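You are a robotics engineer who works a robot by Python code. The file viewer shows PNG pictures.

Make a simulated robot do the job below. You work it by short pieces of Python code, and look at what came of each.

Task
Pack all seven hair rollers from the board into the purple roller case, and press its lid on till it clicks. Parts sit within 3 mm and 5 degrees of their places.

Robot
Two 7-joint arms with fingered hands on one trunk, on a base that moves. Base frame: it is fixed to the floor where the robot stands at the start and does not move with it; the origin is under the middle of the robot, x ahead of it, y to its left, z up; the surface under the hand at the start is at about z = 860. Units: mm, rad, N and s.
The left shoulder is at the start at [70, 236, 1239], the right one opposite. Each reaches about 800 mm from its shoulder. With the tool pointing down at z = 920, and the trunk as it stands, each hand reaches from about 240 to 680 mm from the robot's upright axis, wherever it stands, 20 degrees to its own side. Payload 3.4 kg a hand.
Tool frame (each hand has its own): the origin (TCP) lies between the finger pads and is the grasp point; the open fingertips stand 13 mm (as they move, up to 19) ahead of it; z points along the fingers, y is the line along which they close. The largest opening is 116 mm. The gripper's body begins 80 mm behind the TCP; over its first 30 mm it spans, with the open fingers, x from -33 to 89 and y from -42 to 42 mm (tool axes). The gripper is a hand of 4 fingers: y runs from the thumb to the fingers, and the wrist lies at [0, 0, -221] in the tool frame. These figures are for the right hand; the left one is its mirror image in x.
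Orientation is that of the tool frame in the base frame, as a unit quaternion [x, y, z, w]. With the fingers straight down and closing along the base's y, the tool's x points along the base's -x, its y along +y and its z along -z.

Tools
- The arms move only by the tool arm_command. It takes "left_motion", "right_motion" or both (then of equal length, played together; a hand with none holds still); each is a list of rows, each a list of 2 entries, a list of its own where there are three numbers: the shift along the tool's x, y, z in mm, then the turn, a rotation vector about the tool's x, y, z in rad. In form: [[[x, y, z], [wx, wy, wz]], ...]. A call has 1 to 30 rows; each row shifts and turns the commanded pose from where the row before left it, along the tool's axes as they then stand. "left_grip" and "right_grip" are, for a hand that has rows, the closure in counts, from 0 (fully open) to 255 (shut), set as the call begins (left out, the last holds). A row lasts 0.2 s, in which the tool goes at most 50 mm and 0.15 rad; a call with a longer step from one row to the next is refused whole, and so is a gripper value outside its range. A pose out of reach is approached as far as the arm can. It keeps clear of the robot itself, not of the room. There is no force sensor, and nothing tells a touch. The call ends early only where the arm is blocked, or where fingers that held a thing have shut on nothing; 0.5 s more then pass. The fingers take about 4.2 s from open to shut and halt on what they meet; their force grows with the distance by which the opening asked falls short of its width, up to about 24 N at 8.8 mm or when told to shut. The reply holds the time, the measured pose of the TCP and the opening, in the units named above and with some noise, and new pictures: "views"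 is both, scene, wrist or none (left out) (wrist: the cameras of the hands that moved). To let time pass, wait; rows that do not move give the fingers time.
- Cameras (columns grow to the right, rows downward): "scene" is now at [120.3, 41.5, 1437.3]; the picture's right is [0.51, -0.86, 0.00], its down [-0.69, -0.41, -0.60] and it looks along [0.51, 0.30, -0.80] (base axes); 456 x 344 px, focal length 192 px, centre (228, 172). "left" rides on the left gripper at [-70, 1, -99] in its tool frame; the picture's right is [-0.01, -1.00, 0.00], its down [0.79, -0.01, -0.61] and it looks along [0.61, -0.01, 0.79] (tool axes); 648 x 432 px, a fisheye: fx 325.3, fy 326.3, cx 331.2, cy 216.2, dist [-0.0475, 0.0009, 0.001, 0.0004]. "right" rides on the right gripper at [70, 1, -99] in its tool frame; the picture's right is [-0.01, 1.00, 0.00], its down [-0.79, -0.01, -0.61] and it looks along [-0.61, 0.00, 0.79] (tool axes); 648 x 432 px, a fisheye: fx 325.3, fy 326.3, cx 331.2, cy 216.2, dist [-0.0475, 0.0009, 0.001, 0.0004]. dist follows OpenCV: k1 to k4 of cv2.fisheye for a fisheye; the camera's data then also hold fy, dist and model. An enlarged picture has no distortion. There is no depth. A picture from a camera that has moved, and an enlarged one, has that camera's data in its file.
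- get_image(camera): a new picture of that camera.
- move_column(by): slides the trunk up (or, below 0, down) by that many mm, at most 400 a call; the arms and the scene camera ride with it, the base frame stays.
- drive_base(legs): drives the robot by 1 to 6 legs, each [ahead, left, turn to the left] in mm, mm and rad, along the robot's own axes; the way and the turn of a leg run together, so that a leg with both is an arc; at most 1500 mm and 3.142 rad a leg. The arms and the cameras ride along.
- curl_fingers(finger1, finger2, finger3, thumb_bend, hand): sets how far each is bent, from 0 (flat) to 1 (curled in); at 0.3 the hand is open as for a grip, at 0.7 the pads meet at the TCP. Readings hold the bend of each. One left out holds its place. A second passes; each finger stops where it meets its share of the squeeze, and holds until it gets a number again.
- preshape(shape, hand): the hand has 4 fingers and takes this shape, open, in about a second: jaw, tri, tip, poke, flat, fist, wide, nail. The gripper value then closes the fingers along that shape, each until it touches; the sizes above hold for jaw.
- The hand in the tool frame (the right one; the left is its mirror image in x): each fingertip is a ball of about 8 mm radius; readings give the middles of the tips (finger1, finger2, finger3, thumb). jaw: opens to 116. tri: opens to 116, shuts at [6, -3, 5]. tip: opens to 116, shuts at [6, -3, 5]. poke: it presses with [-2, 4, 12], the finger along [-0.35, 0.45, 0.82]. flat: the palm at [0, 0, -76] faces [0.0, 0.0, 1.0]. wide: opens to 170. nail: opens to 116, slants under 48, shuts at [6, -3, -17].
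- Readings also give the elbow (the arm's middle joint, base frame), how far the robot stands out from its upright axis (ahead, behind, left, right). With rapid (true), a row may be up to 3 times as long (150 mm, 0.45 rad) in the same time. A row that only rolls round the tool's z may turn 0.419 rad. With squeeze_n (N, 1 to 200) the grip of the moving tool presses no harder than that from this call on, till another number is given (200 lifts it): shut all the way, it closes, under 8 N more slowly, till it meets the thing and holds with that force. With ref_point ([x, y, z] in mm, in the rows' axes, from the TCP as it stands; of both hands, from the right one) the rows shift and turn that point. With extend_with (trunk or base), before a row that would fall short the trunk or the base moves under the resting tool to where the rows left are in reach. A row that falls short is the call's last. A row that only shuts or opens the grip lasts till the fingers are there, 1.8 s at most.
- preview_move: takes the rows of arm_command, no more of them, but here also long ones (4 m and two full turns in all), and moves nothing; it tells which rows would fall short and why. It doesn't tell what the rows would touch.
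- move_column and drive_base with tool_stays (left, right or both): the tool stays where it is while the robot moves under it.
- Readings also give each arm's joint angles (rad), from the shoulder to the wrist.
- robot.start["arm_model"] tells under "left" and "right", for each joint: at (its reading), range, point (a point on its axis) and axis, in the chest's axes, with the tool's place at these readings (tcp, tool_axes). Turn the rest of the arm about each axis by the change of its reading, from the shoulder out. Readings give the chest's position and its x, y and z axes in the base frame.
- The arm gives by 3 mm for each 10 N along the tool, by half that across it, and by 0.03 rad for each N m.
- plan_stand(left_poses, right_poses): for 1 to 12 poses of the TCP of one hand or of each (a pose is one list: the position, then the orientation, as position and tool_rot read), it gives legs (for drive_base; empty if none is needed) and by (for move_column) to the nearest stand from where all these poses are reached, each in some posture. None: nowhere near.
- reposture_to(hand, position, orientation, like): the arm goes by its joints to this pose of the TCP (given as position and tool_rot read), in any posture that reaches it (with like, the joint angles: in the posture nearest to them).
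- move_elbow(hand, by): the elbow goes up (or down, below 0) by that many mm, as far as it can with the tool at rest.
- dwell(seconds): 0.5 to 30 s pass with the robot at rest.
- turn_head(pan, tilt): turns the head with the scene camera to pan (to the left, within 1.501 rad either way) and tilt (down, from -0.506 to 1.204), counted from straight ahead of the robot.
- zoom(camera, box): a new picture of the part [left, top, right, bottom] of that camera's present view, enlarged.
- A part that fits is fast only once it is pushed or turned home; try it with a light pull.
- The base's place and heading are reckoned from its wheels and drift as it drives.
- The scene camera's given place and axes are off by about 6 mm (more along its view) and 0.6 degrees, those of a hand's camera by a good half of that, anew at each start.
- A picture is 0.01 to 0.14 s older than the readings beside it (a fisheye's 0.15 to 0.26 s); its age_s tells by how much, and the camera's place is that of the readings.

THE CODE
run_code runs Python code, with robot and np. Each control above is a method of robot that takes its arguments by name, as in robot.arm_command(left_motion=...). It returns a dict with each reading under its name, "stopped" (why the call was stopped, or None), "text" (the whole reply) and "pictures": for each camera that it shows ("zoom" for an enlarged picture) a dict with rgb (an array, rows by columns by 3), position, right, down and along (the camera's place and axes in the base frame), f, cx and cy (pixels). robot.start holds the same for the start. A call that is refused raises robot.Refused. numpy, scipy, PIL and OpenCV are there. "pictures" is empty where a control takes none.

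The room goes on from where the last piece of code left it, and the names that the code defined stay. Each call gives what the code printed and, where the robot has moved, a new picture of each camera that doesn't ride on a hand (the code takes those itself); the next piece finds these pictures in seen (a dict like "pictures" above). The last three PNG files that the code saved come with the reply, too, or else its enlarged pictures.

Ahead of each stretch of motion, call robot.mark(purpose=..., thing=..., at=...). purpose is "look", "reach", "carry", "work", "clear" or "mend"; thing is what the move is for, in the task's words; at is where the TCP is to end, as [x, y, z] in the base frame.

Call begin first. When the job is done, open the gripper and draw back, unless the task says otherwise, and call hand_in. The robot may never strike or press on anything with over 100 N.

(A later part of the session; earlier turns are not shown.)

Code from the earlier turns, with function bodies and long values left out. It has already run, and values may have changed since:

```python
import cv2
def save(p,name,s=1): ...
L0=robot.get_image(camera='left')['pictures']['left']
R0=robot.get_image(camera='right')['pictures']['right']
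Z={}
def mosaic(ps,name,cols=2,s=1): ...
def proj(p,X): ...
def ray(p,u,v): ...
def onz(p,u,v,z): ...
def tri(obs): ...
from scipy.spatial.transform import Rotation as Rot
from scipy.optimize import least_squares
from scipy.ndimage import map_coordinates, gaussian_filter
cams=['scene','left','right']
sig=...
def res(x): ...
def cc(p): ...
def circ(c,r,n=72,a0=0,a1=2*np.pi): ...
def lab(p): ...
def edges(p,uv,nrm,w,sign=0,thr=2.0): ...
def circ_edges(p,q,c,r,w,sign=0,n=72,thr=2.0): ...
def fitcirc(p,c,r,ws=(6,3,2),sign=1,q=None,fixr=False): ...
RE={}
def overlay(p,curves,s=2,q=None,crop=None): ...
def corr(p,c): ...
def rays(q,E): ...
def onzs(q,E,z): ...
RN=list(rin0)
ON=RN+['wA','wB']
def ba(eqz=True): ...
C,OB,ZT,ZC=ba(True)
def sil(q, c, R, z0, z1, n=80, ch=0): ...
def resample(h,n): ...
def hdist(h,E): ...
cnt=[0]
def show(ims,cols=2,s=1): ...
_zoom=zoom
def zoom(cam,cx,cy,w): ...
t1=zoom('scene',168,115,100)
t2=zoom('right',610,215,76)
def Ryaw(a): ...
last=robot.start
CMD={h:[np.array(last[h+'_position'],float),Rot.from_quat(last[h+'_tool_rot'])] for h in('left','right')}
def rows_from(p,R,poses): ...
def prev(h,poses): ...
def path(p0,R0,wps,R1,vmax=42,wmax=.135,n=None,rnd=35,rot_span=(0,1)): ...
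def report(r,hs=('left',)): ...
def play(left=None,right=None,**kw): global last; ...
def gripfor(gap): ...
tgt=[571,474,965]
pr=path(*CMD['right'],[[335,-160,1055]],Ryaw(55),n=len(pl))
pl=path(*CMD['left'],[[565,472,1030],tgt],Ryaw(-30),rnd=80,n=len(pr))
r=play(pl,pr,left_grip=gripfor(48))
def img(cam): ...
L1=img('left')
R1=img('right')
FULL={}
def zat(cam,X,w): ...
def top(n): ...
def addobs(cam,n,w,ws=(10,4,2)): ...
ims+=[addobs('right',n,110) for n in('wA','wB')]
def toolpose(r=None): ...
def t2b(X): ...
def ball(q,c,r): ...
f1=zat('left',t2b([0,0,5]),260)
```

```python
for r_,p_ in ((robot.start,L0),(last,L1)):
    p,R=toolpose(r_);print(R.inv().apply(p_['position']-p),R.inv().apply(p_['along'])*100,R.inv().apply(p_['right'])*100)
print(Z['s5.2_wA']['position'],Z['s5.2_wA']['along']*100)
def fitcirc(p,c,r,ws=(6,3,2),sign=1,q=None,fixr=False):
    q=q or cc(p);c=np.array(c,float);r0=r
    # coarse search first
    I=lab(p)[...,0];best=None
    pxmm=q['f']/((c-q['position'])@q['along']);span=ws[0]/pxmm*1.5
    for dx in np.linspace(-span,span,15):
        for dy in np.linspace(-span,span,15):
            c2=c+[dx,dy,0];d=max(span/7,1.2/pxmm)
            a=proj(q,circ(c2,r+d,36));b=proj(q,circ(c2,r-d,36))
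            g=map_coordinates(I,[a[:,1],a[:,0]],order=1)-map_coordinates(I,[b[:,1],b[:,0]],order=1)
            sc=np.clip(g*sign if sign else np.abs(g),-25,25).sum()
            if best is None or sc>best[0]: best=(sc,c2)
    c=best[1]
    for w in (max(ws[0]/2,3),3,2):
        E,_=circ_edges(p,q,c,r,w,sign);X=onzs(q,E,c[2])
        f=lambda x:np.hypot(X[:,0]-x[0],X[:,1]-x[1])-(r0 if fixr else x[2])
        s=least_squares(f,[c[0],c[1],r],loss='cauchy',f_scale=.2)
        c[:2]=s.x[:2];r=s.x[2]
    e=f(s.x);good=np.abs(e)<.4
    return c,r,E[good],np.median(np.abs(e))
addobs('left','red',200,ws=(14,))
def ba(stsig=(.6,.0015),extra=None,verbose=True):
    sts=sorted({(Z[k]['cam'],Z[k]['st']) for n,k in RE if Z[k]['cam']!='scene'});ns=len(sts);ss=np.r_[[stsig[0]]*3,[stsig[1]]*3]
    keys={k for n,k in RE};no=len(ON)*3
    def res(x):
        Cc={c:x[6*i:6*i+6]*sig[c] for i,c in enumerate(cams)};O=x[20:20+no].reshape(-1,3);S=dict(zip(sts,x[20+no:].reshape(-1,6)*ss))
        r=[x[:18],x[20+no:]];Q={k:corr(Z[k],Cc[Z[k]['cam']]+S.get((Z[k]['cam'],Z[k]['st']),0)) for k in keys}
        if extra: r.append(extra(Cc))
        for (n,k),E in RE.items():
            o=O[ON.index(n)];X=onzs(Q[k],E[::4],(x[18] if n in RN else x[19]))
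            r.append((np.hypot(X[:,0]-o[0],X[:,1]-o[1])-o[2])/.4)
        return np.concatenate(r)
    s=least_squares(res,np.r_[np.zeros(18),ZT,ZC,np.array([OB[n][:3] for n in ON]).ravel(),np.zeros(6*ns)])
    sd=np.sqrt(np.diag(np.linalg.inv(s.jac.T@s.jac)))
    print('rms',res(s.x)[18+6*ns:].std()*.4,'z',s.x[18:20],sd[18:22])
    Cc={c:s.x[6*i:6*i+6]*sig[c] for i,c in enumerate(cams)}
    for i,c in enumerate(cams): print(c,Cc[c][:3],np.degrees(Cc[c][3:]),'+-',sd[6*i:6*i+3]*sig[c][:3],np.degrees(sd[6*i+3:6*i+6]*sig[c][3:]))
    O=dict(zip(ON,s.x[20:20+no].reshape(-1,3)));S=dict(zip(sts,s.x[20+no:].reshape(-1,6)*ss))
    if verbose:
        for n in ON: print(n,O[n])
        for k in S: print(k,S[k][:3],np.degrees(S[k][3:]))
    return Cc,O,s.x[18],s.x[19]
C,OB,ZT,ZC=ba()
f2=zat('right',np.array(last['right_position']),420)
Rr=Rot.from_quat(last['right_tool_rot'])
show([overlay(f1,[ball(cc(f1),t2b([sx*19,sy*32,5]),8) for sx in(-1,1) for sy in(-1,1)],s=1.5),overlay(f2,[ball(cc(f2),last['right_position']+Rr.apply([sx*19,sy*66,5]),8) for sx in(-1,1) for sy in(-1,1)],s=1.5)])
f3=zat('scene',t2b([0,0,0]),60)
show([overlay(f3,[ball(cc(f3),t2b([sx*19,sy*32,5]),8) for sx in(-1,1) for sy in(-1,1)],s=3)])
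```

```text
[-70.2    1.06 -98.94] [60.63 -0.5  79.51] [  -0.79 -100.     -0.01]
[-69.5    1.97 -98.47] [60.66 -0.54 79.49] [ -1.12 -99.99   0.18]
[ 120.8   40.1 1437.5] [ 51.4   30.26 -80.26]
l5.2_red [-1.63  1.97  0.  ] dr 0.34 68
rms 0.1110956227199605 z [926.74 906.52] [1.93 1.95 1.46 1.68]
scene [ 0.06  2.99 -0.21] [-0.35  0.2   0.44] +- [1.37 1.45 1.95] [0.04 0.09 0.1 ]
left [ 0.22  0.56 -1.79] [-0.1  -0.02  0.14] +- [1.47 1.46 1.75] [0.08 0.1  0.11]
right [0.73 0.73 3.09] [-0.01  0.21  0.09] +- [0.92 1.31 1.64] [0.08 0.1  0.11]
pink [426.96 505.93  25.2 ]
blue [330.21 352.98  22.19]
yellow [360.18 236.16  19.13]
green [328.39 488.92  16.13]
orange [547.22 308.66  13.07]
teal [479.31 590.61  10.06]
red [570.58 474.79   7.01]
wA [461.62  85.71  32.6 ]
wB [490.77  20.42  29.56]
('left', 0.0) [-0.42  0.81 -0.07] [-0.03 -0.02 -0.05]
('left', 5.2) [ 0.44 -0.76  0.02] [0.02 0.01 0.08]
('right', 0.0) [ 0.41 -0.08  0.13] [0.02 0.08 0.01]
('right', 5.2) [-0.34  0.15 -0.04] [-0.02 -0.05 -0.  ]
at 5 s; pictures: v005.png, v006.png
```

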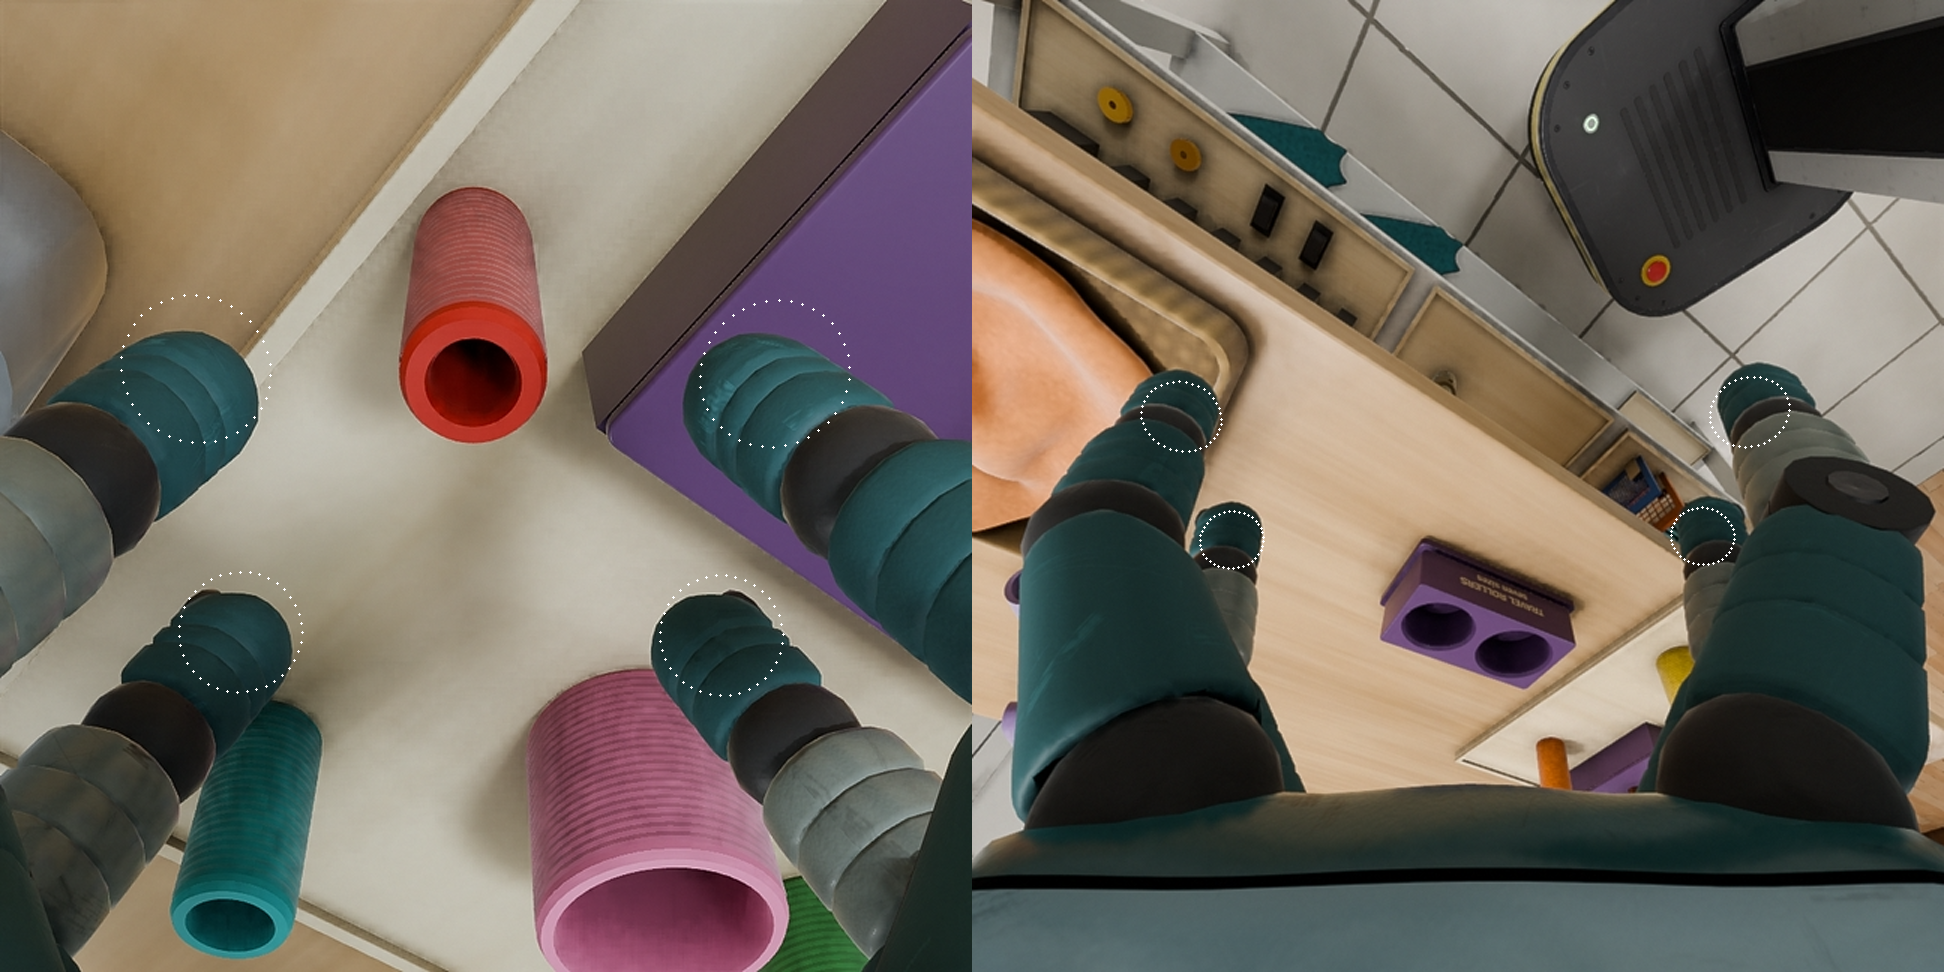

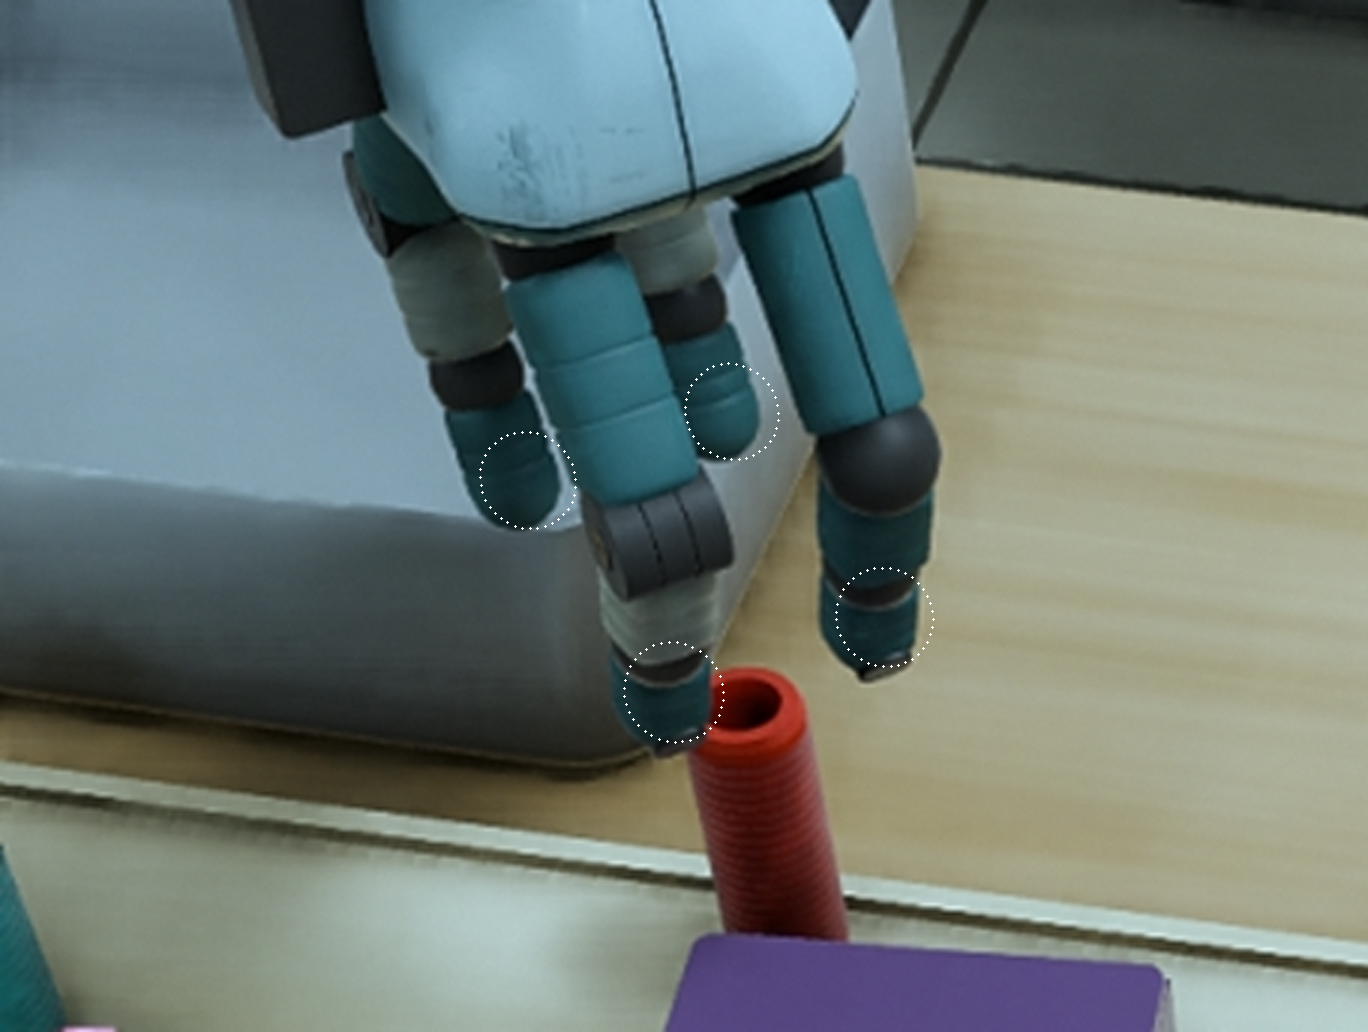

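```python
NOM={'left':dict(position=np.array([-70,1.2,-98.8]),along=np.array([.6065,-.0052,.795]),right=np.array([-.0095,-1,.0008]))}
pp=[]
for r_,p_ in ((robot.start,R0),(last,R1)):
    R=Rot.from_quat(r_['right_tool_rot']);pp.append(np.r_[R.inv().apply(p_['position']-r_['right_position']),R.inv().apply(p_['along']),R.inv().apply(p_['right'])]);print(pp[-1][:3],pp[-1][3:]*100)
pp=np.mean(pp,0);NOM['right']=dict(position=np.array([70,1.,-99]),along=pp[3:6],right=pp[6:])
for h in NOM: NOM[h]['down']=np.cross(NOM[h]['along'],NOM[h]['right'])
def intool(p,c=None):
    d=dict(p);d.update(NOM[p['cam']]);return corr(d,C[p['cam']] if c is None else c)
L0['cam']='left';R0['cam']='right'
def tipedges(p,hy,c,w):
    q=intool(p,c);out=[];mid=proj(q,[0,0,5])[0]
    for sx in(-1,1):
        for sy in(-1,1):
            B=np.array([sx*19,sy*hy,5.]);d=B-q['position'];d/=np.linalg.norm(d)
            a=np.array([0,-sy,0.]);a-=d*(a@d);a/=np.linalg.norm(a);b=np.cross(d,a)
            if b@q['down']>0:b=-b
            t=np.radians(np.linspace(-5,85,16));X=B+8*(np.outer(np.cos(t),a)+np.outer(np.sin(t),b))
            uv=proj(q,X);nr=uv-proj(q,B);nr/=np.linalg.norm(nr,axis=1)[:,None]
            E,_=edges(p,uv,nr,w*q['f']/120,sign=1)
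            if len(E): out.append((p,B,E))
    return out
def tipres(T,c,rb=8):
    r=[]
    for p,B,E in T:
        q=intool(p,c);r.append(np.linalg.norm(np.cross(rays(q,E),B-q['position']),axis=1)-rb)
    return np.concatenate(r)
TIP={}
for h,ps,c0 in (('left',[(f1,32),(L0,66),(Z['l1'],66),(Z['l2'],66)],[1.7,-2.8,-1]),('right',[(f2,66),(R0,66)],[.7,2.5,3])):
    c=np.r_[c0,C[h][3:]]
    for w in (2,1):
        T=sum([tipedges(p,hy,c,w) for p,hy in ps],[])
        s=least_squares(lambda x:tipres(T,np.r_[x[:3],c[3:]],x[3]),np.r_[c[:3],8],loss='cauchy',f_scale=.3);c[:3]=s.x[:3]
    print(h,s.x,[round(float(np.median(tipres([t],c,s.x[3]))),2) for t in T])
    TIP[h]=c.copy()
    s=least_squares(lambda x:tipres(T,x[:6],x[6]),np.r_[c,8],loss='cauchy',f_scale=.3,x_scale=[1,1,1,.01,.01,.01,1]);print('  free',s.x[:3],np.degrees(s.x[3:6]),s.x[6])
show([overlay(p,[ball(intool(p,TIP[p['cam']]),np.array([sx*19,sy*hy,5.]),8) for sx in(-1,1) for sy in(-1,1)],s=1.5,q=intool(p,TIP[p['cam']])) for p,hy in((f1,32),(f2,66))])
```

```text
[  70.7    -1.4  -100.06] [-60.79  -0.48  79.4   -0.94 100.    -0.12]
[ 72.23   0.26 -99.59] [-60.65  -0.5   79.5   -0.81  99.99   0.01]
left [ 1.01 -1.75 -3.33  7.53] [0.14, -0.09, 0.08, 0.31, 0.12, -0.18, -0.05, 0.07, -0.17, -0.1]
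  free [ 1.59 -3.43 -3.12] [-0.82 -0.31  0.29] 7.643444949681461
right [-0.6   2.56  2.71  7.46] [0.07, 0.13, -0.12, -0.04, 0.03, 0.34, -0.02]
  free [-1.62  1.84  3.12] [-0.26  0.56  0.16] 7.634676161032734
at 5 s; pictures: v007.png
```

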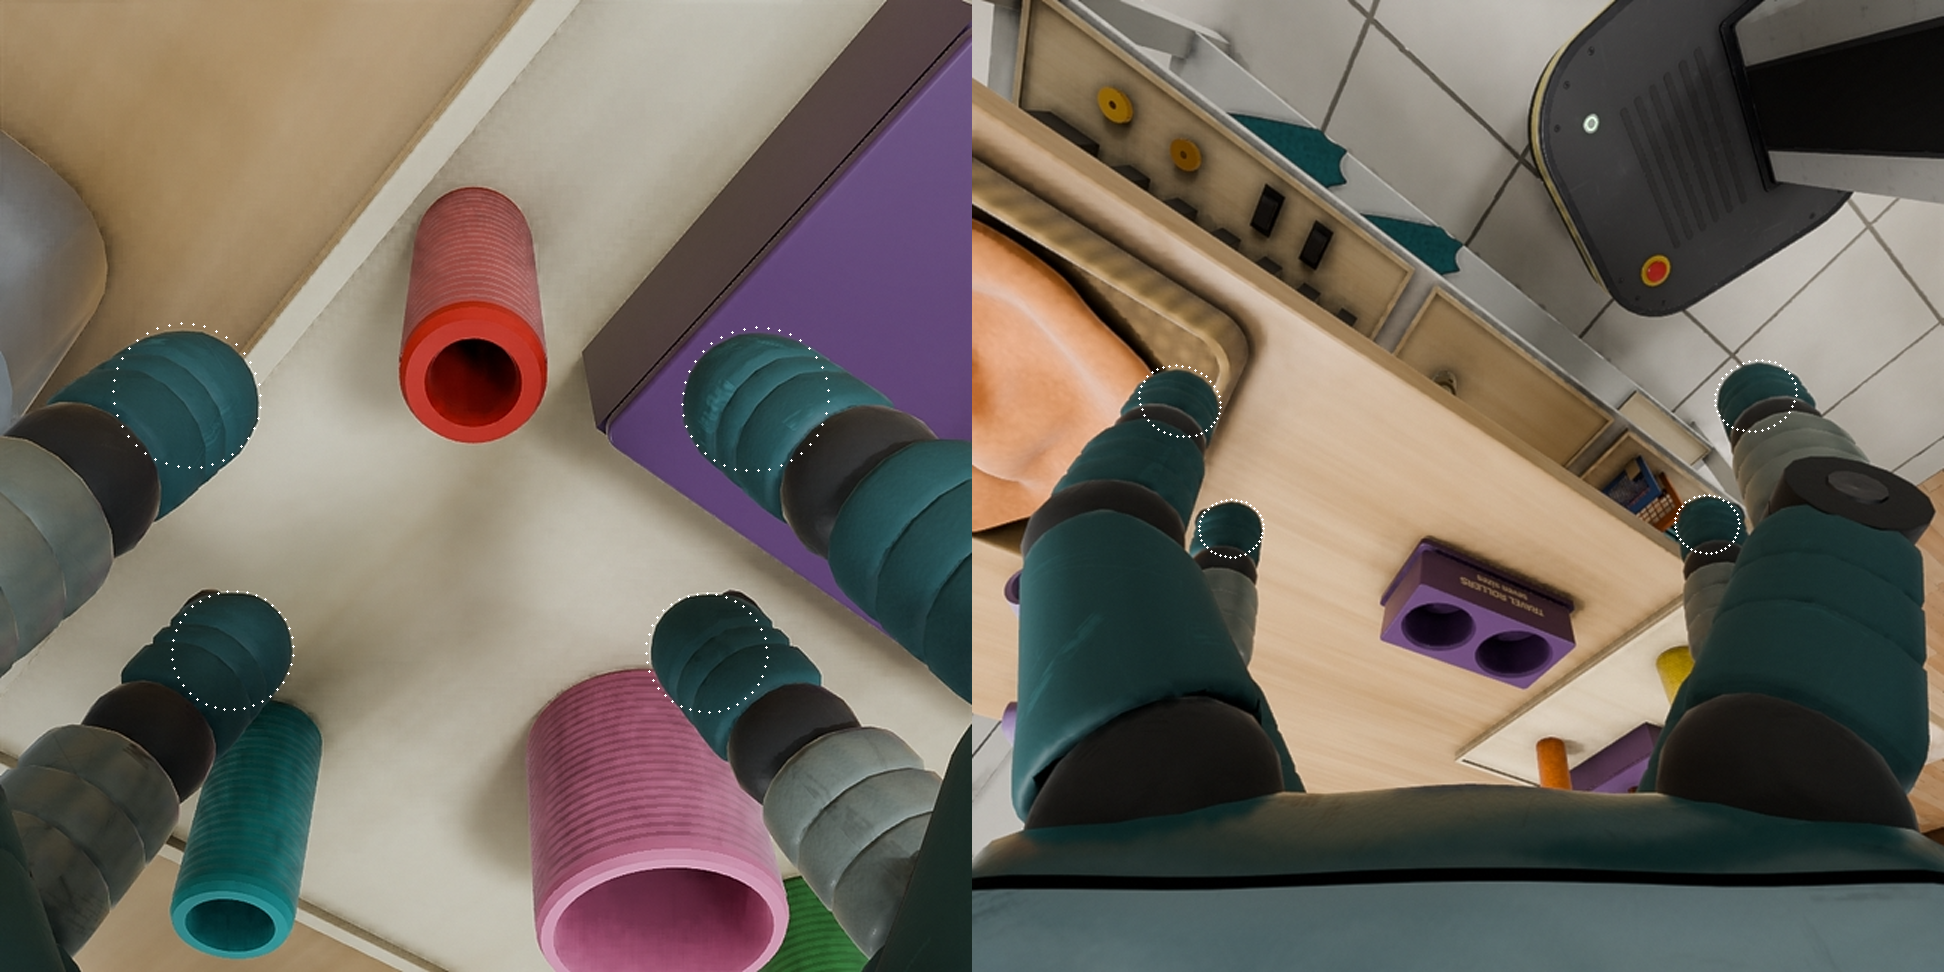

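```python
def tipextra(Cc):
    f=lambda c:c[:3]+np.cross(c[3:],[0,0,125])
    return np.concatenate([(f(Cc[h])-f(TIP[h]))/np.array([.3,.5,.8]) for h in TIP])
C,OB,ZT,ZC=ba(stsig=(.8,.0015),extra=tipextra)
def cmdcam(p):
    # left camera placed by the commanded position (free of reading noise), turned by the mean of read and commanded turn
    q=intool(p);P,Rc=CMD['left'];Rm=Rot.from_quat(last['left_tool_rot'])
    R=Rot.from_rotvec((Rm*Rc.inv()).as_rotvec()*.7)*Rc
    q['position']=P+R.apply(q['position'])
    for k in('right','down','along'): q[k]=R.apply(q[k])
    return q
c,r,E,e=fitcirc(f1,top('red'),7,ws=(14,),q=cmdcam(f1));print('red by hand',c,r,len(E),e)
```

```text
rms 0.11182315970920556 z [927.61 907.49] [0.73 0.77 0.79 0.71]
scene [1.14 1.51 0.7 ] [-0.36  0.27  0.51] +- [0.93 0.78 0.99] [0.04 0.07 0.08]
left [ 1.1  -1.35 -3.46] [-0.09 -0.06  0.22] +- [0.35 0.48 0.66] [0.08 0.09 0.09]
right [-0.4   2.28  3.1 ] [-0.    0.15  0.15] +- [0.35 0.48 0.65] [0.08 0.09 0.1 ]
pink [429.3  504.45  25.16]
blue [332.46 351.94  22.15]
yellow [362.19 235.26  19.1 ]
green [330.87 487.65  16.1 ]
orange [549.06 307.34  13.05]
teal [481.7  588.89  10.04]
red [572.64 473.12   6.99]
wA [463.22  84.86  32.55]
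wB [492.22  19.63  29.51]
('left', 0.0) [-0.02  1.25  0.01] [-0.03 -0.01 -0.05]
('left', 5.2) [ 0.14 -0.5  -0.31] [-0.01  0.    0.08]
('right', 0.0) [ 0.97 -0.1   0.67] [0.01 0.07 0.02]
('right', 5.2) [-0.48 -0.26 -0.12] [ 0.   -0.04  0.  ]
red by hand [574.48 471.71 927.61] 7.092033706602825 71 0.008290279012721946
at 5 s; pictures: none, as the robot has not moved
```

```python
R=Ryaw(-30);tgt=np.array([574.2,471.9,ZT-3.5])+R.apply([19,0,0])
robot.mark(purpose='reach',thing='red hair roller',at=tgt.tolist())
play(path(*CMD['left'],[tgt+[0,0,22],tgt],R,vmax=16),left_grip=gripfor(36))
def rim_in_tool(n,guess,w=150,ws=(30,)):
    # top rim in the tool frame; its distance comes from the known bore
    p=zat('left',t2b(guess),w);q=intool(p);g=np.array(guess,float)
    c,r,E,e=fitcirc(p,g,OB[n][2],ws=ws,q=q)
    c2=q['position']+(c-q['position'])*(OB[n][2]+.08)/r
    print(n,'rim in tool',c,'r %.2f'%r,len(E),'by size',c2)
    return p,c,E
p,c,E=rim_in_tool('red',[-19,0,-3.5],200)
f3=zat('scene',t2b([-19,0,10]),60)
show([overlay(p,[E],s=1.3),overlay(f3,[ball(cc(f3),t2b([sx*19,sy*26,5]),8) for sx in(-1,1) for sy in(-1,1)],s=2)])
```

```text
left t 7.2 stop None pos [555.5 481.  925.8] err [-2.25 -0.4   1.69] rot err deg [ 0.22 -0.06 -0.13] gap 35.2
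  tips [[-19.0, 24.4, 5.7], [18.1, 25.0, 4.7], [19.2, -26.1, 6.2], [-19.1, -26.5, 4.4]] bend [0.58, 0.58, 0.58, 0.57]
red rim in tool [-18.15   0.38  -3.5 ] r 7.18 70 by size [-18.93   0.38  -4.88]
at 7 s; pictures: scene, v008.png
```

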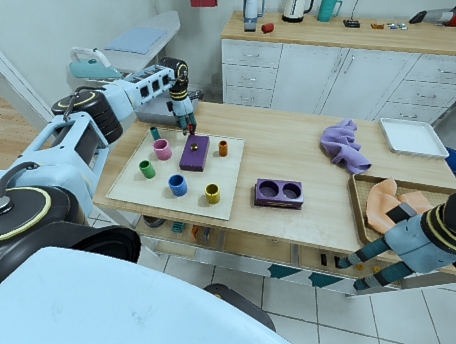

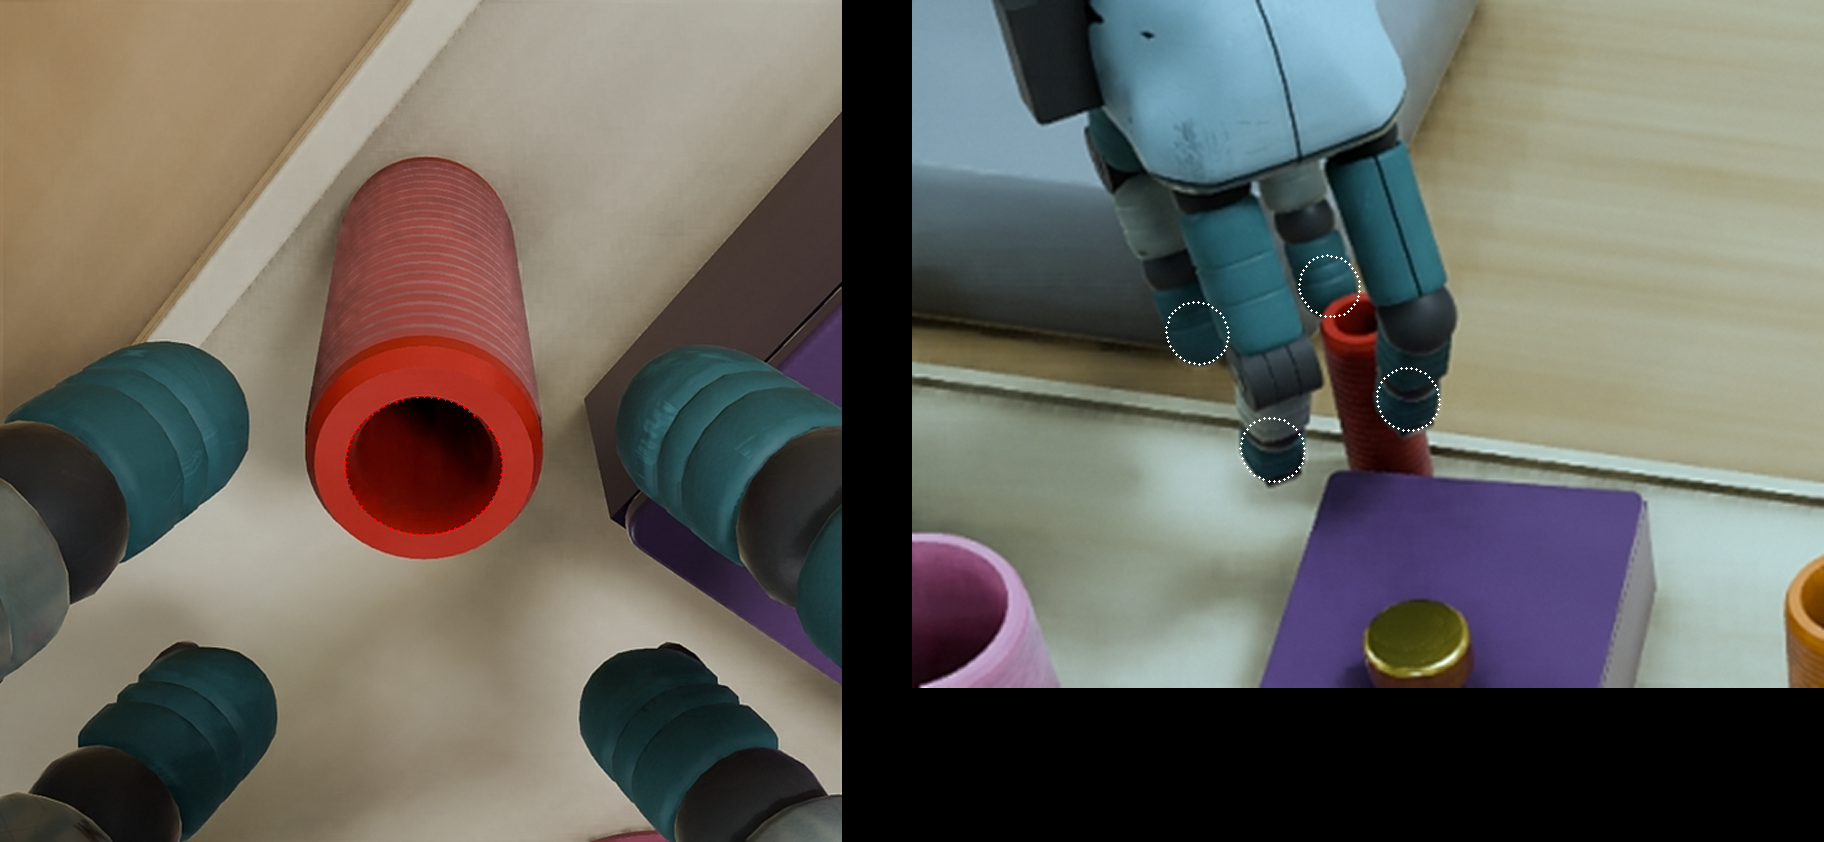

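```python
P,R=CMD['left']
play([(P+R.apply([.7,.4,0]),R)]*2,left_grip=255,squeeze_n=8)
p,c,E=rim_in_tool('red',[-19,0,-3.5],200)
show([overlay(p,[E],s=1.3),img('left')])
```

```text
left t 9.5 stop None pos [555.9 481.5 925.5] err [-1.44 -0.6   1.39] rot err deg [ 0.14  0.08 -0.02] gap 13.9
  tips [[-18.7, 17.5, 4.1], [18.9, 6.3, 3.3], [18.6, -5.9, 3.6], [-18.8, -17.2, 3.8]] bend [0.64, 0.71, 0.71, 0.63]
red rim in tool [-19.44   0.04  -3.5 ] r 7.23 71 by size [-20.59   0.04  -5.58]
at 10 s; pictures: scene, v009.png
```

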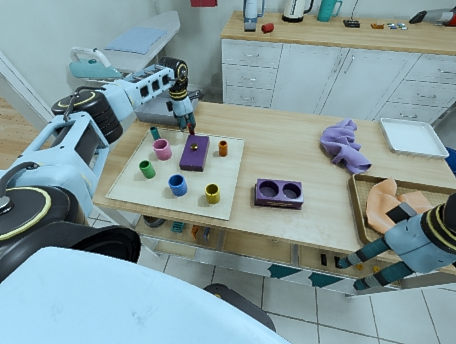

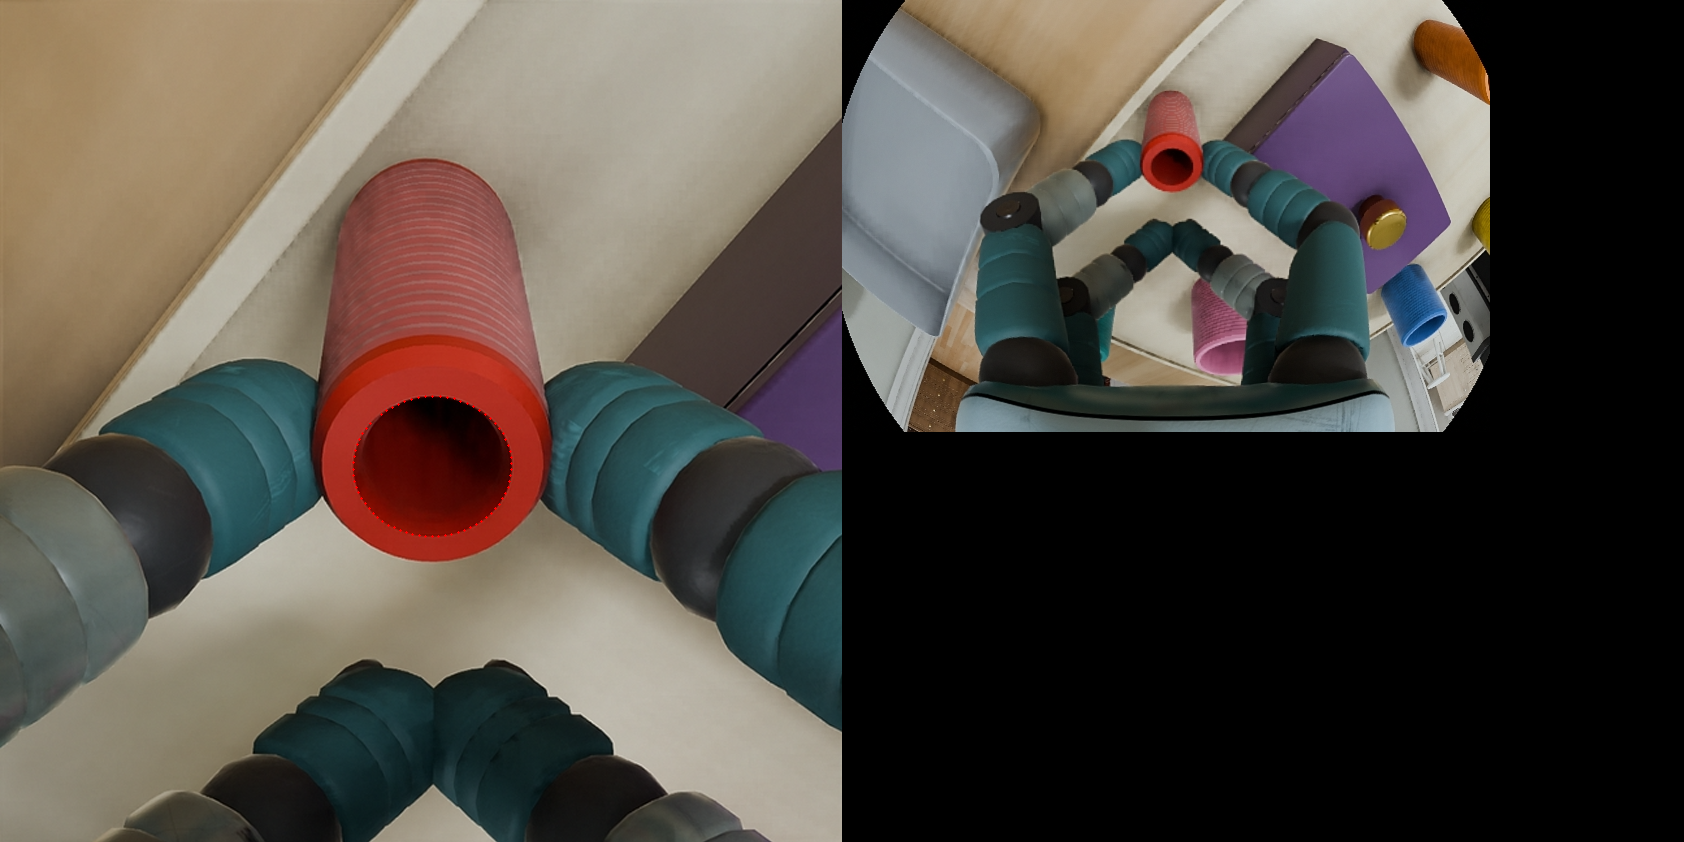

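```python
P,R=CMD['left'];RW=Ryaw(-66)
tgt=np.r_[OB['wA'][:2],975]+RW.apply([19,0,0])
robot.mark(purpose='carry',thing='red hair roller',at=[tgt[0],tgt[1],925])
play(path(P,R,[P+[0,0,95],[tgt[0]+10,tgt[1]+30,1020],tgt],RW,rnd=45,rot_span=(.15,.9)))
p,c,E=rim_in_tool('red',[-19,0,-3.5],260)
pr_=zat('right',np.r_[OB['wA'][:2],935],130);ps_=zat('scene',np.r_[OB['wA'][:2],935],70)
show([overlay(p,[E,circ(top('wA'),OB['wA'][2])],s=1),overlay(pr_,[circ(top('wA'),OB['wA'][2])],s=1),overlay(ps_,[circ(top('wA'),OB['wA'][2])],s=1.4)],cols=3)
```

```text
left t 13.6 stop None pos [452.8  98.9 976.8] err [-2.69 -3.31  1.8 ] rot err deg [0.12 0.19 0.08] gap 13.8
  tips [[-18.7, 17.5, 4.1], [18.9, 6.3, 3.3], [18.7, -6.7, 3.2], [-18.8, -17.2, 3.8]] bend [0.64, 0.71, 0.71, 0.63]
red rim in tool [-19.93  -0.41  -3.5 ] r 7.19 72 by size [-20.78  -0.4   -5.04]
at 14 s; pictures: scene, v010.png
```

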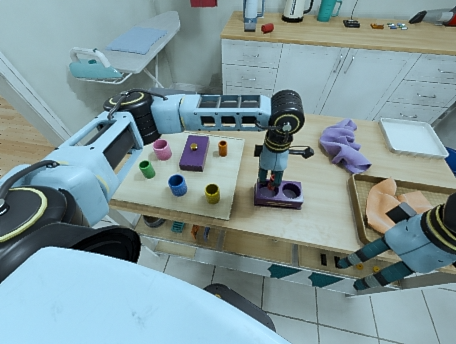

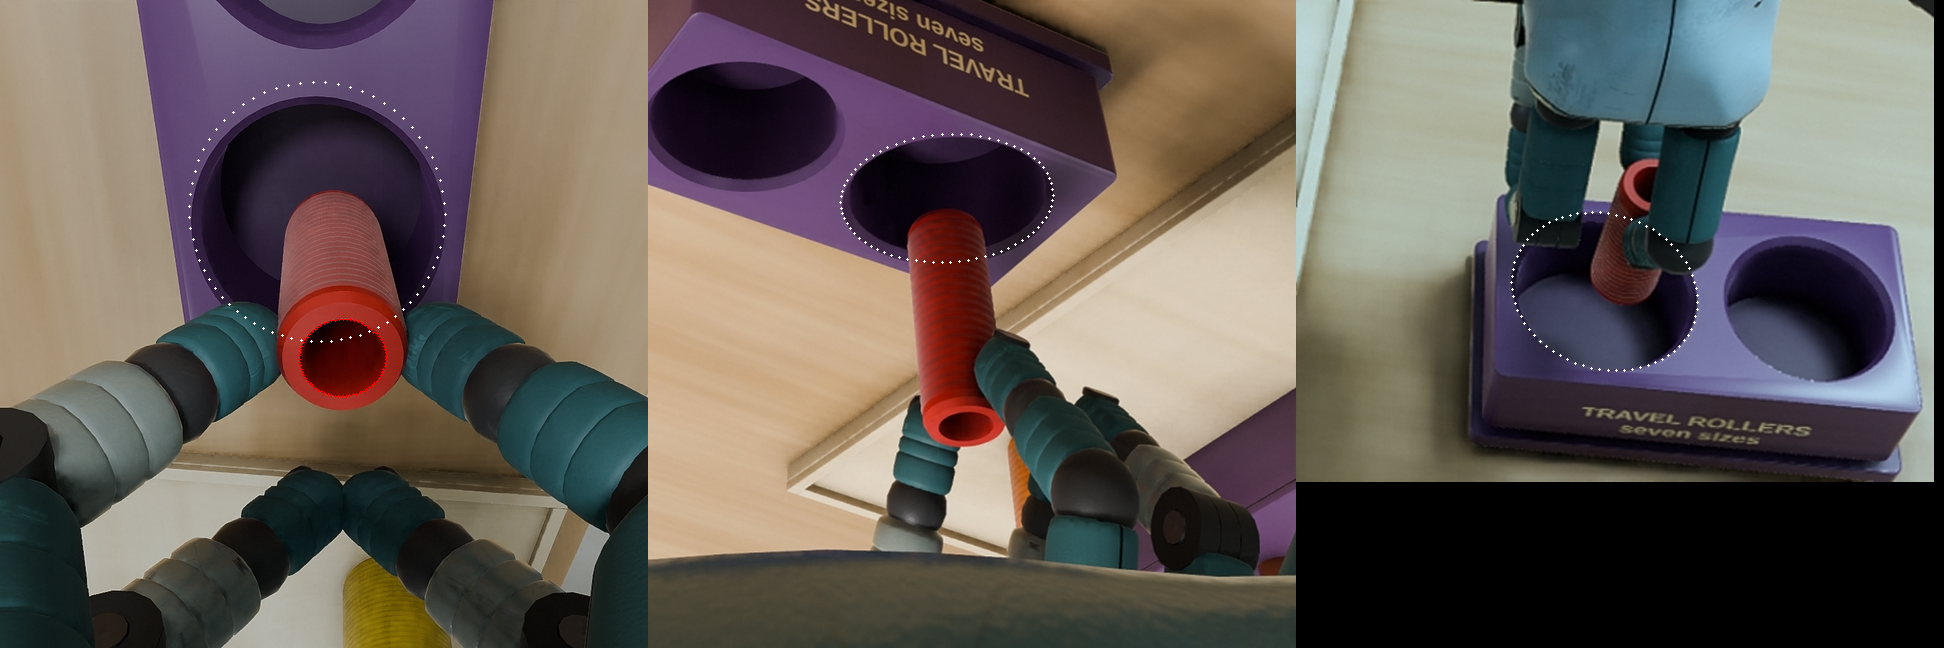

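```python
H=60.5
ROUT={n:OB[n][2]+3.9 for n in RN}
FIX={}
def setpose(p,pose):
    q=cc(p)
    for k in('position','right','down','along'): q[k]=np.array(pose[k])
    return q
def align(p,q,circles,ws=(20,6,3),free=3,prior=3.):
    # shift the camera till the given level circles (centre, r, sign) fit the picture
    q=dict(q);p0=q['position'].copy();x=np.zeros(3)
    for w in ws:
        Es=[circ_edges(p,q,c,r,w,sg,n=120,thr=1.)[0] for c,r,sg in circles]
        def f(x):
            q['position']=p0+x
            return np.concatenate([np.linalg.norm(onzs(q,E,c[2])[:,:2]-c[:2],axis=1)-r for (c,r,sg),E in zip(circles,Es) if len(E)]+[x/prior*.1])
        x=least_squares(f,x,loss='cauchy',f_scale=max(.15,w/25)).x;e=f(x)
    print(' align',p['cam'],x,'inliers',int((np.abs(e)<.3).sum()),'of',len(e))
    return q
WELLS=[(top('wA'),OB['wA'][2],1),(top('wB'),OB['wB'][2],1)]
FIX['right']=align(pr_,cc(pr_),WELLS,ws=(6,3,2));FIX['scene']=align(ps_,cc(ps_),WELLS,ws=(4,2,2))
pl_=zat('left',t2b([-25,0,50]),260)
ql=align(pl_,cc(pl_),WELLS,ws=(22,10,5,3))
def tube(b,t,r,h,n=120):
    a=np.array([t[0],t[1],1.]);a/=np.linalg.norm(a);u=np.cross([0,1,0],a);u/=np.linalg.norm(u);v=np.cross(a,u)
    th=np.linspace(0,2*np.pi,n,endpoint=False);return b+a*h+r*(np.outer(np.cos(th),u)+np.outer(np.sin(th),v))
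def tsil(q,x,R):
    X=np.concatenate([tube(x[:3],x[3:],r,h) for r,h in((R-1,0),(R,2),(R,H-2),(R-1,H))])
    uv=proj(q,X);return uv[cv2.convexHull(uv.astype(np.float32),returnPoints=False)[:,0]]
def pdist(h,E):
    a=h;b=np.roll(h,-1,0);t=b-a;n=np.c_[t[:,1],-t[:,0]];n/=np.maximum(np.linalg.norm(n,axis=1),1e-9)[:,None]
    if np.mean(np.sum(n*(a-a.mean(0)),1))<0:n=-n
    return (E@n.T-np.sum(a*n,1)).max(1)
HUE=dict(red=2,orange=13,yellow=26,green=62,teal=91,blue=106,pink=163)
def iscol(p,uv,n):
    if 'hsv' not in p: p['hsv']=cv2.cvtColor(cv2.GaussianBlur(p['rgb'],(0,0),.8),cv2.COLOR_RGB2HSV).astype(int)
    I=p['hsv'];u=np.clip(np.round(uv[:,0]).astype(int),0,I.shape[1]-1);v=np.clip(np.round(uv[:,1]).astype(int),0,I.shape[0]-1)
    h=I[v,u];d=np.abs((h[:,0]-HUE[n]+90)%180-90)
    return (d<13)&(h[:,1]>35)
def fitroller(n,x0,views,ws=(5,2.5,1.2,.8),tilt_prior=.05):
    x=np.array(x0,float);R=ROUT[n];ri=OB[n][2]+.05
    for w in ws:
        M=[]
        for p,q in views:
            k=q['f']/((x[:3]+[0,0,30]-q['position'])@q['along']);wp=max(w*k,2)
            uv,nr=resample(tsil(q,x,R),140);E,i=edges(p,uv,nr,wp)
            ok=iscol(p,E-nr[i]*3,n) if len(E) else np.zeros(0,bool)
            uv,nr=resample(proj(q,tube(x[:3],x[3:],ri,H)),50);E2,i=edges(p,uv,nr,min(wp,3*k),sign=1)
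            ok2=iscol(p,E2+nr[i]*1.5,n) if len(E2) else np.zeros(0,bool)
            M.append((q,k,E[ok],E2[ok2]))
        def f(x): return np.concatenate([np.r_[pdist(tsil(q,x,R),E),pdist(proj(q,tube(x[:3],x[3:],ri,H)),E2)]/k for q,k,E,E2 in M]+[x[3:]/tilt_prior*.1])
        x=least_squares(f,x,loss='cauchy',f_scale=max(.2,w/5),x_scale=[1,1,1,.02,.02]).x
    e=f(x);print(' %s bottom'%n,x[:3],'tilt deg',np.degrees(x[3:]),'inl',int((np.abs(e)<.4).sum()),'of',len(e),'med %.2f'%np.median(np.abs(e)))
    ims=[overlay(p,[resample(tsil(q,x,R),70)[0],tube(x[:3],x[3:],ri,H,30),circ(top('wA'),OB['wA'][2],40),circ(top('wB'),OB['wB'][2],40)],s=1.4 if p['cam']=='scene' else 1,q=q) for p,q in views]
    return x,ims
def overlay(p,curves,s=2,q=None):
    q=q or cc(p)
    im=cv2.resize(p['rgb'],None,fx=s,fy=s,interpolation=cv2.INTER_CUBIC).copy()
    for X in curves:
        for u,v in (proj(q,X) if X.shape[1]==3 else X):
            if abs(u)<1e4 and abs(v)<1e4: cv2.circle(im,(int(round((u+.5)*s-.5)),int(round((v+.5)*s-.5))),1,(255,255,255) if X.shape[1]==3 else (0,255,0),-1)
    return im
x,ims=fitroller('red',np.r_[OB['wA'][:2]+[1,-7],920,0,0],[(pl_,ql),(pr_,FIX['right']),(ps_,FIX['scene'])])
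print('offset from well',x[:2]-OB['wA'][:2]);show(ims,cols=3)
```

```text
align right [-0.75 -1.8   0.34] inliers 207 of 211
 align scene [ 0.07 -0.15  0.09] inliers 193 of 212
 align left [ 1.29 -2.51 -0.53] inliers 151 of 159
 red bottom [462.22  79.26 920.25] tilt deg [-2.08 -1.29] inl 309 of 363 med 0.14
offset from well [-1.   -5.59]
at 14 s; pictures: v011.png
```

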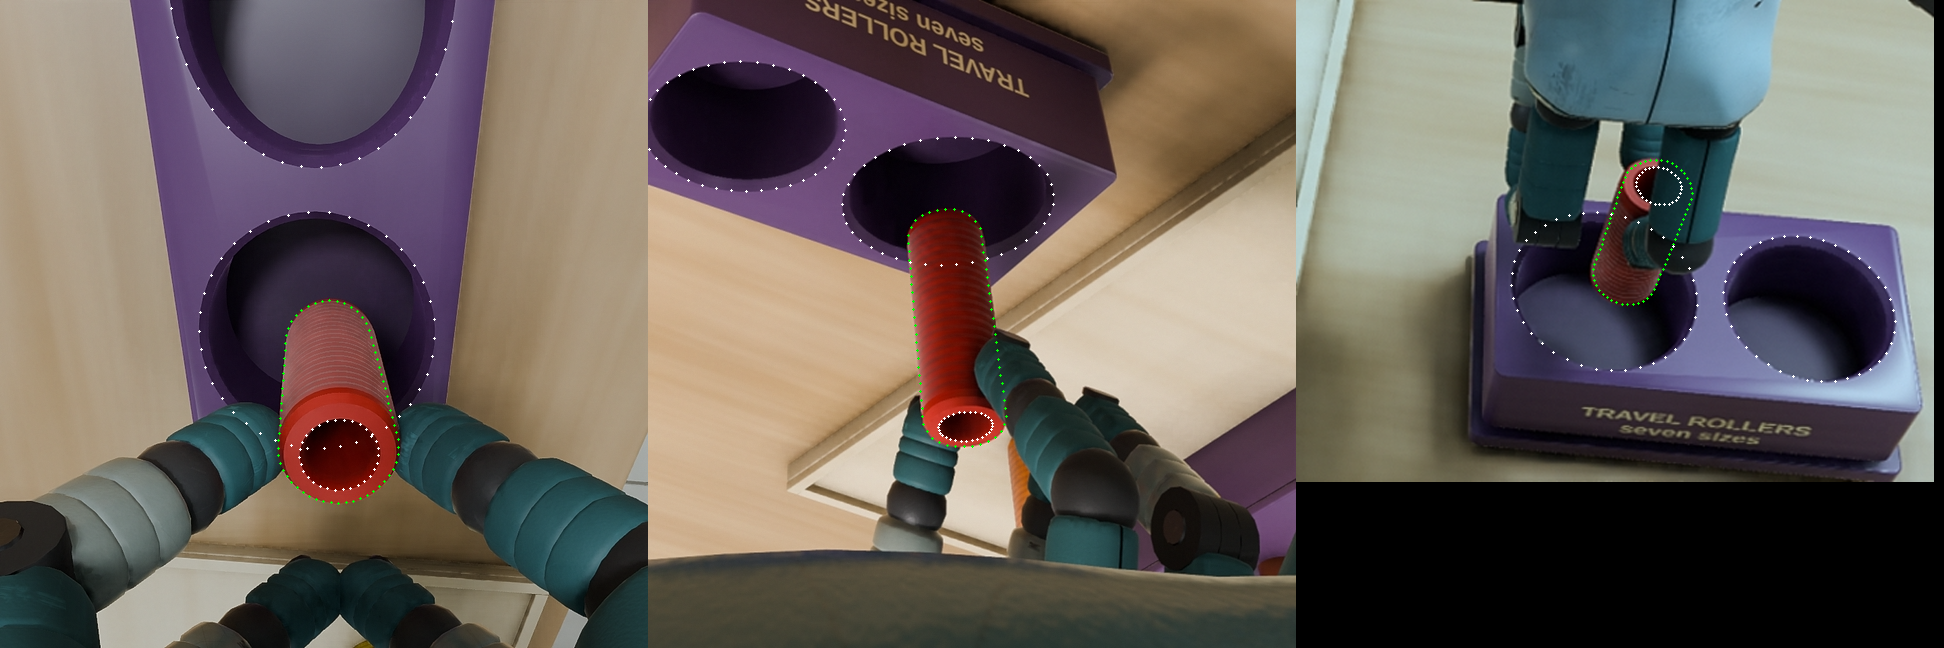

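```python
ZF=ZC-39.5
def corrected(x,tb):
    a=np.array([x[3],x[4],1.]);a/=np.linalg.norm(a);Rc=Rot.from_rotvec(np.cross(a,[0,0,1]))
    T=np.array(last['left_position']);return CMD['left'][0]+np.array(tb)+Rc.apply(T-x[:3])-T,Rc*CMD['left'][1]
P,R=corrected(x,np.r_[OB['wA'][:2],ZF+1.5])
play(path(*CMD['left'],[P+[0,0,35],P],R,vmax=16,rnd=12,rot_span=(0,.4)))
def measure(n,x0,well,useleft=False,circles=None,ws=(4,2,1.2,.8),disp=True):
    c=np.r_[OB[well][:2],max(x0[2]+15,905)]
    pr=zat('right',c,130);ps=zat('scene',c,70)
    V=[(pr,align(pr,setpose(pr,FIX['right']),WELLS,ws=(3,2),prior=.5)),(ps,align(ps,setpose(ps,FIX['scene']),WELLS,ws=(2,2),prior=.5))]
    if useleft:
        pl=zat('left',np.r_[OB[well][:2]*.75+.25*(OB['wA'][:2]+OB['wB'][:2])/2,920],290);q=cc(pl);q['position']=q['position']+[1.3,-2.5,-.5]
        V.append((pl,align(pl,q,circles or WELLS,ws=(10,5,3))))
    x,ims=fitroller(n,x0,V,ws=ws)
    print(' offset from',well,x[:2]-OB[well][:2],'top',x[:2]+H*x[3:]-OB[well][:2],'above floor %.2f'%(x[2]-ZF))
    if disp: show(ims,cols=3)
    return x
x=measure('red',np.r_[OB['wA'][:2],ZF+1.5,0,0],'wA',True)
```

```text
left t 15.2 stop None pos [456.2 106.9 926.3] err [-2.34 -2.18  2.22] rot err deg [0.34 0.04 0.08] gap 14.0
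  tips [[-18.7, 17.5, 4.1], [18.9, 6.3, 3.3], [18.7, -6.7, 3.2], [-18.8, -17.2, 3.8]] bend [0.64, 0.71, 0.71, 0.63]
 align right [ 0.05  0.1  -0.02] inliers 187 of 196
 align scene [-0.64 -0.    0.9 ] inliers 175 of 205
 align left [ 0.61 -0.42  2.26] inliers 149 of 153
 red bottom [464.34  86.27 872.12] tilt deg [-0.33  0.08] inl 274 of 327 med 0.14
 offset from wA [1.12 1.42] top [0.77 1.5 ] above floor 4.13
at 15 s; pictures: scene, v012.png
```

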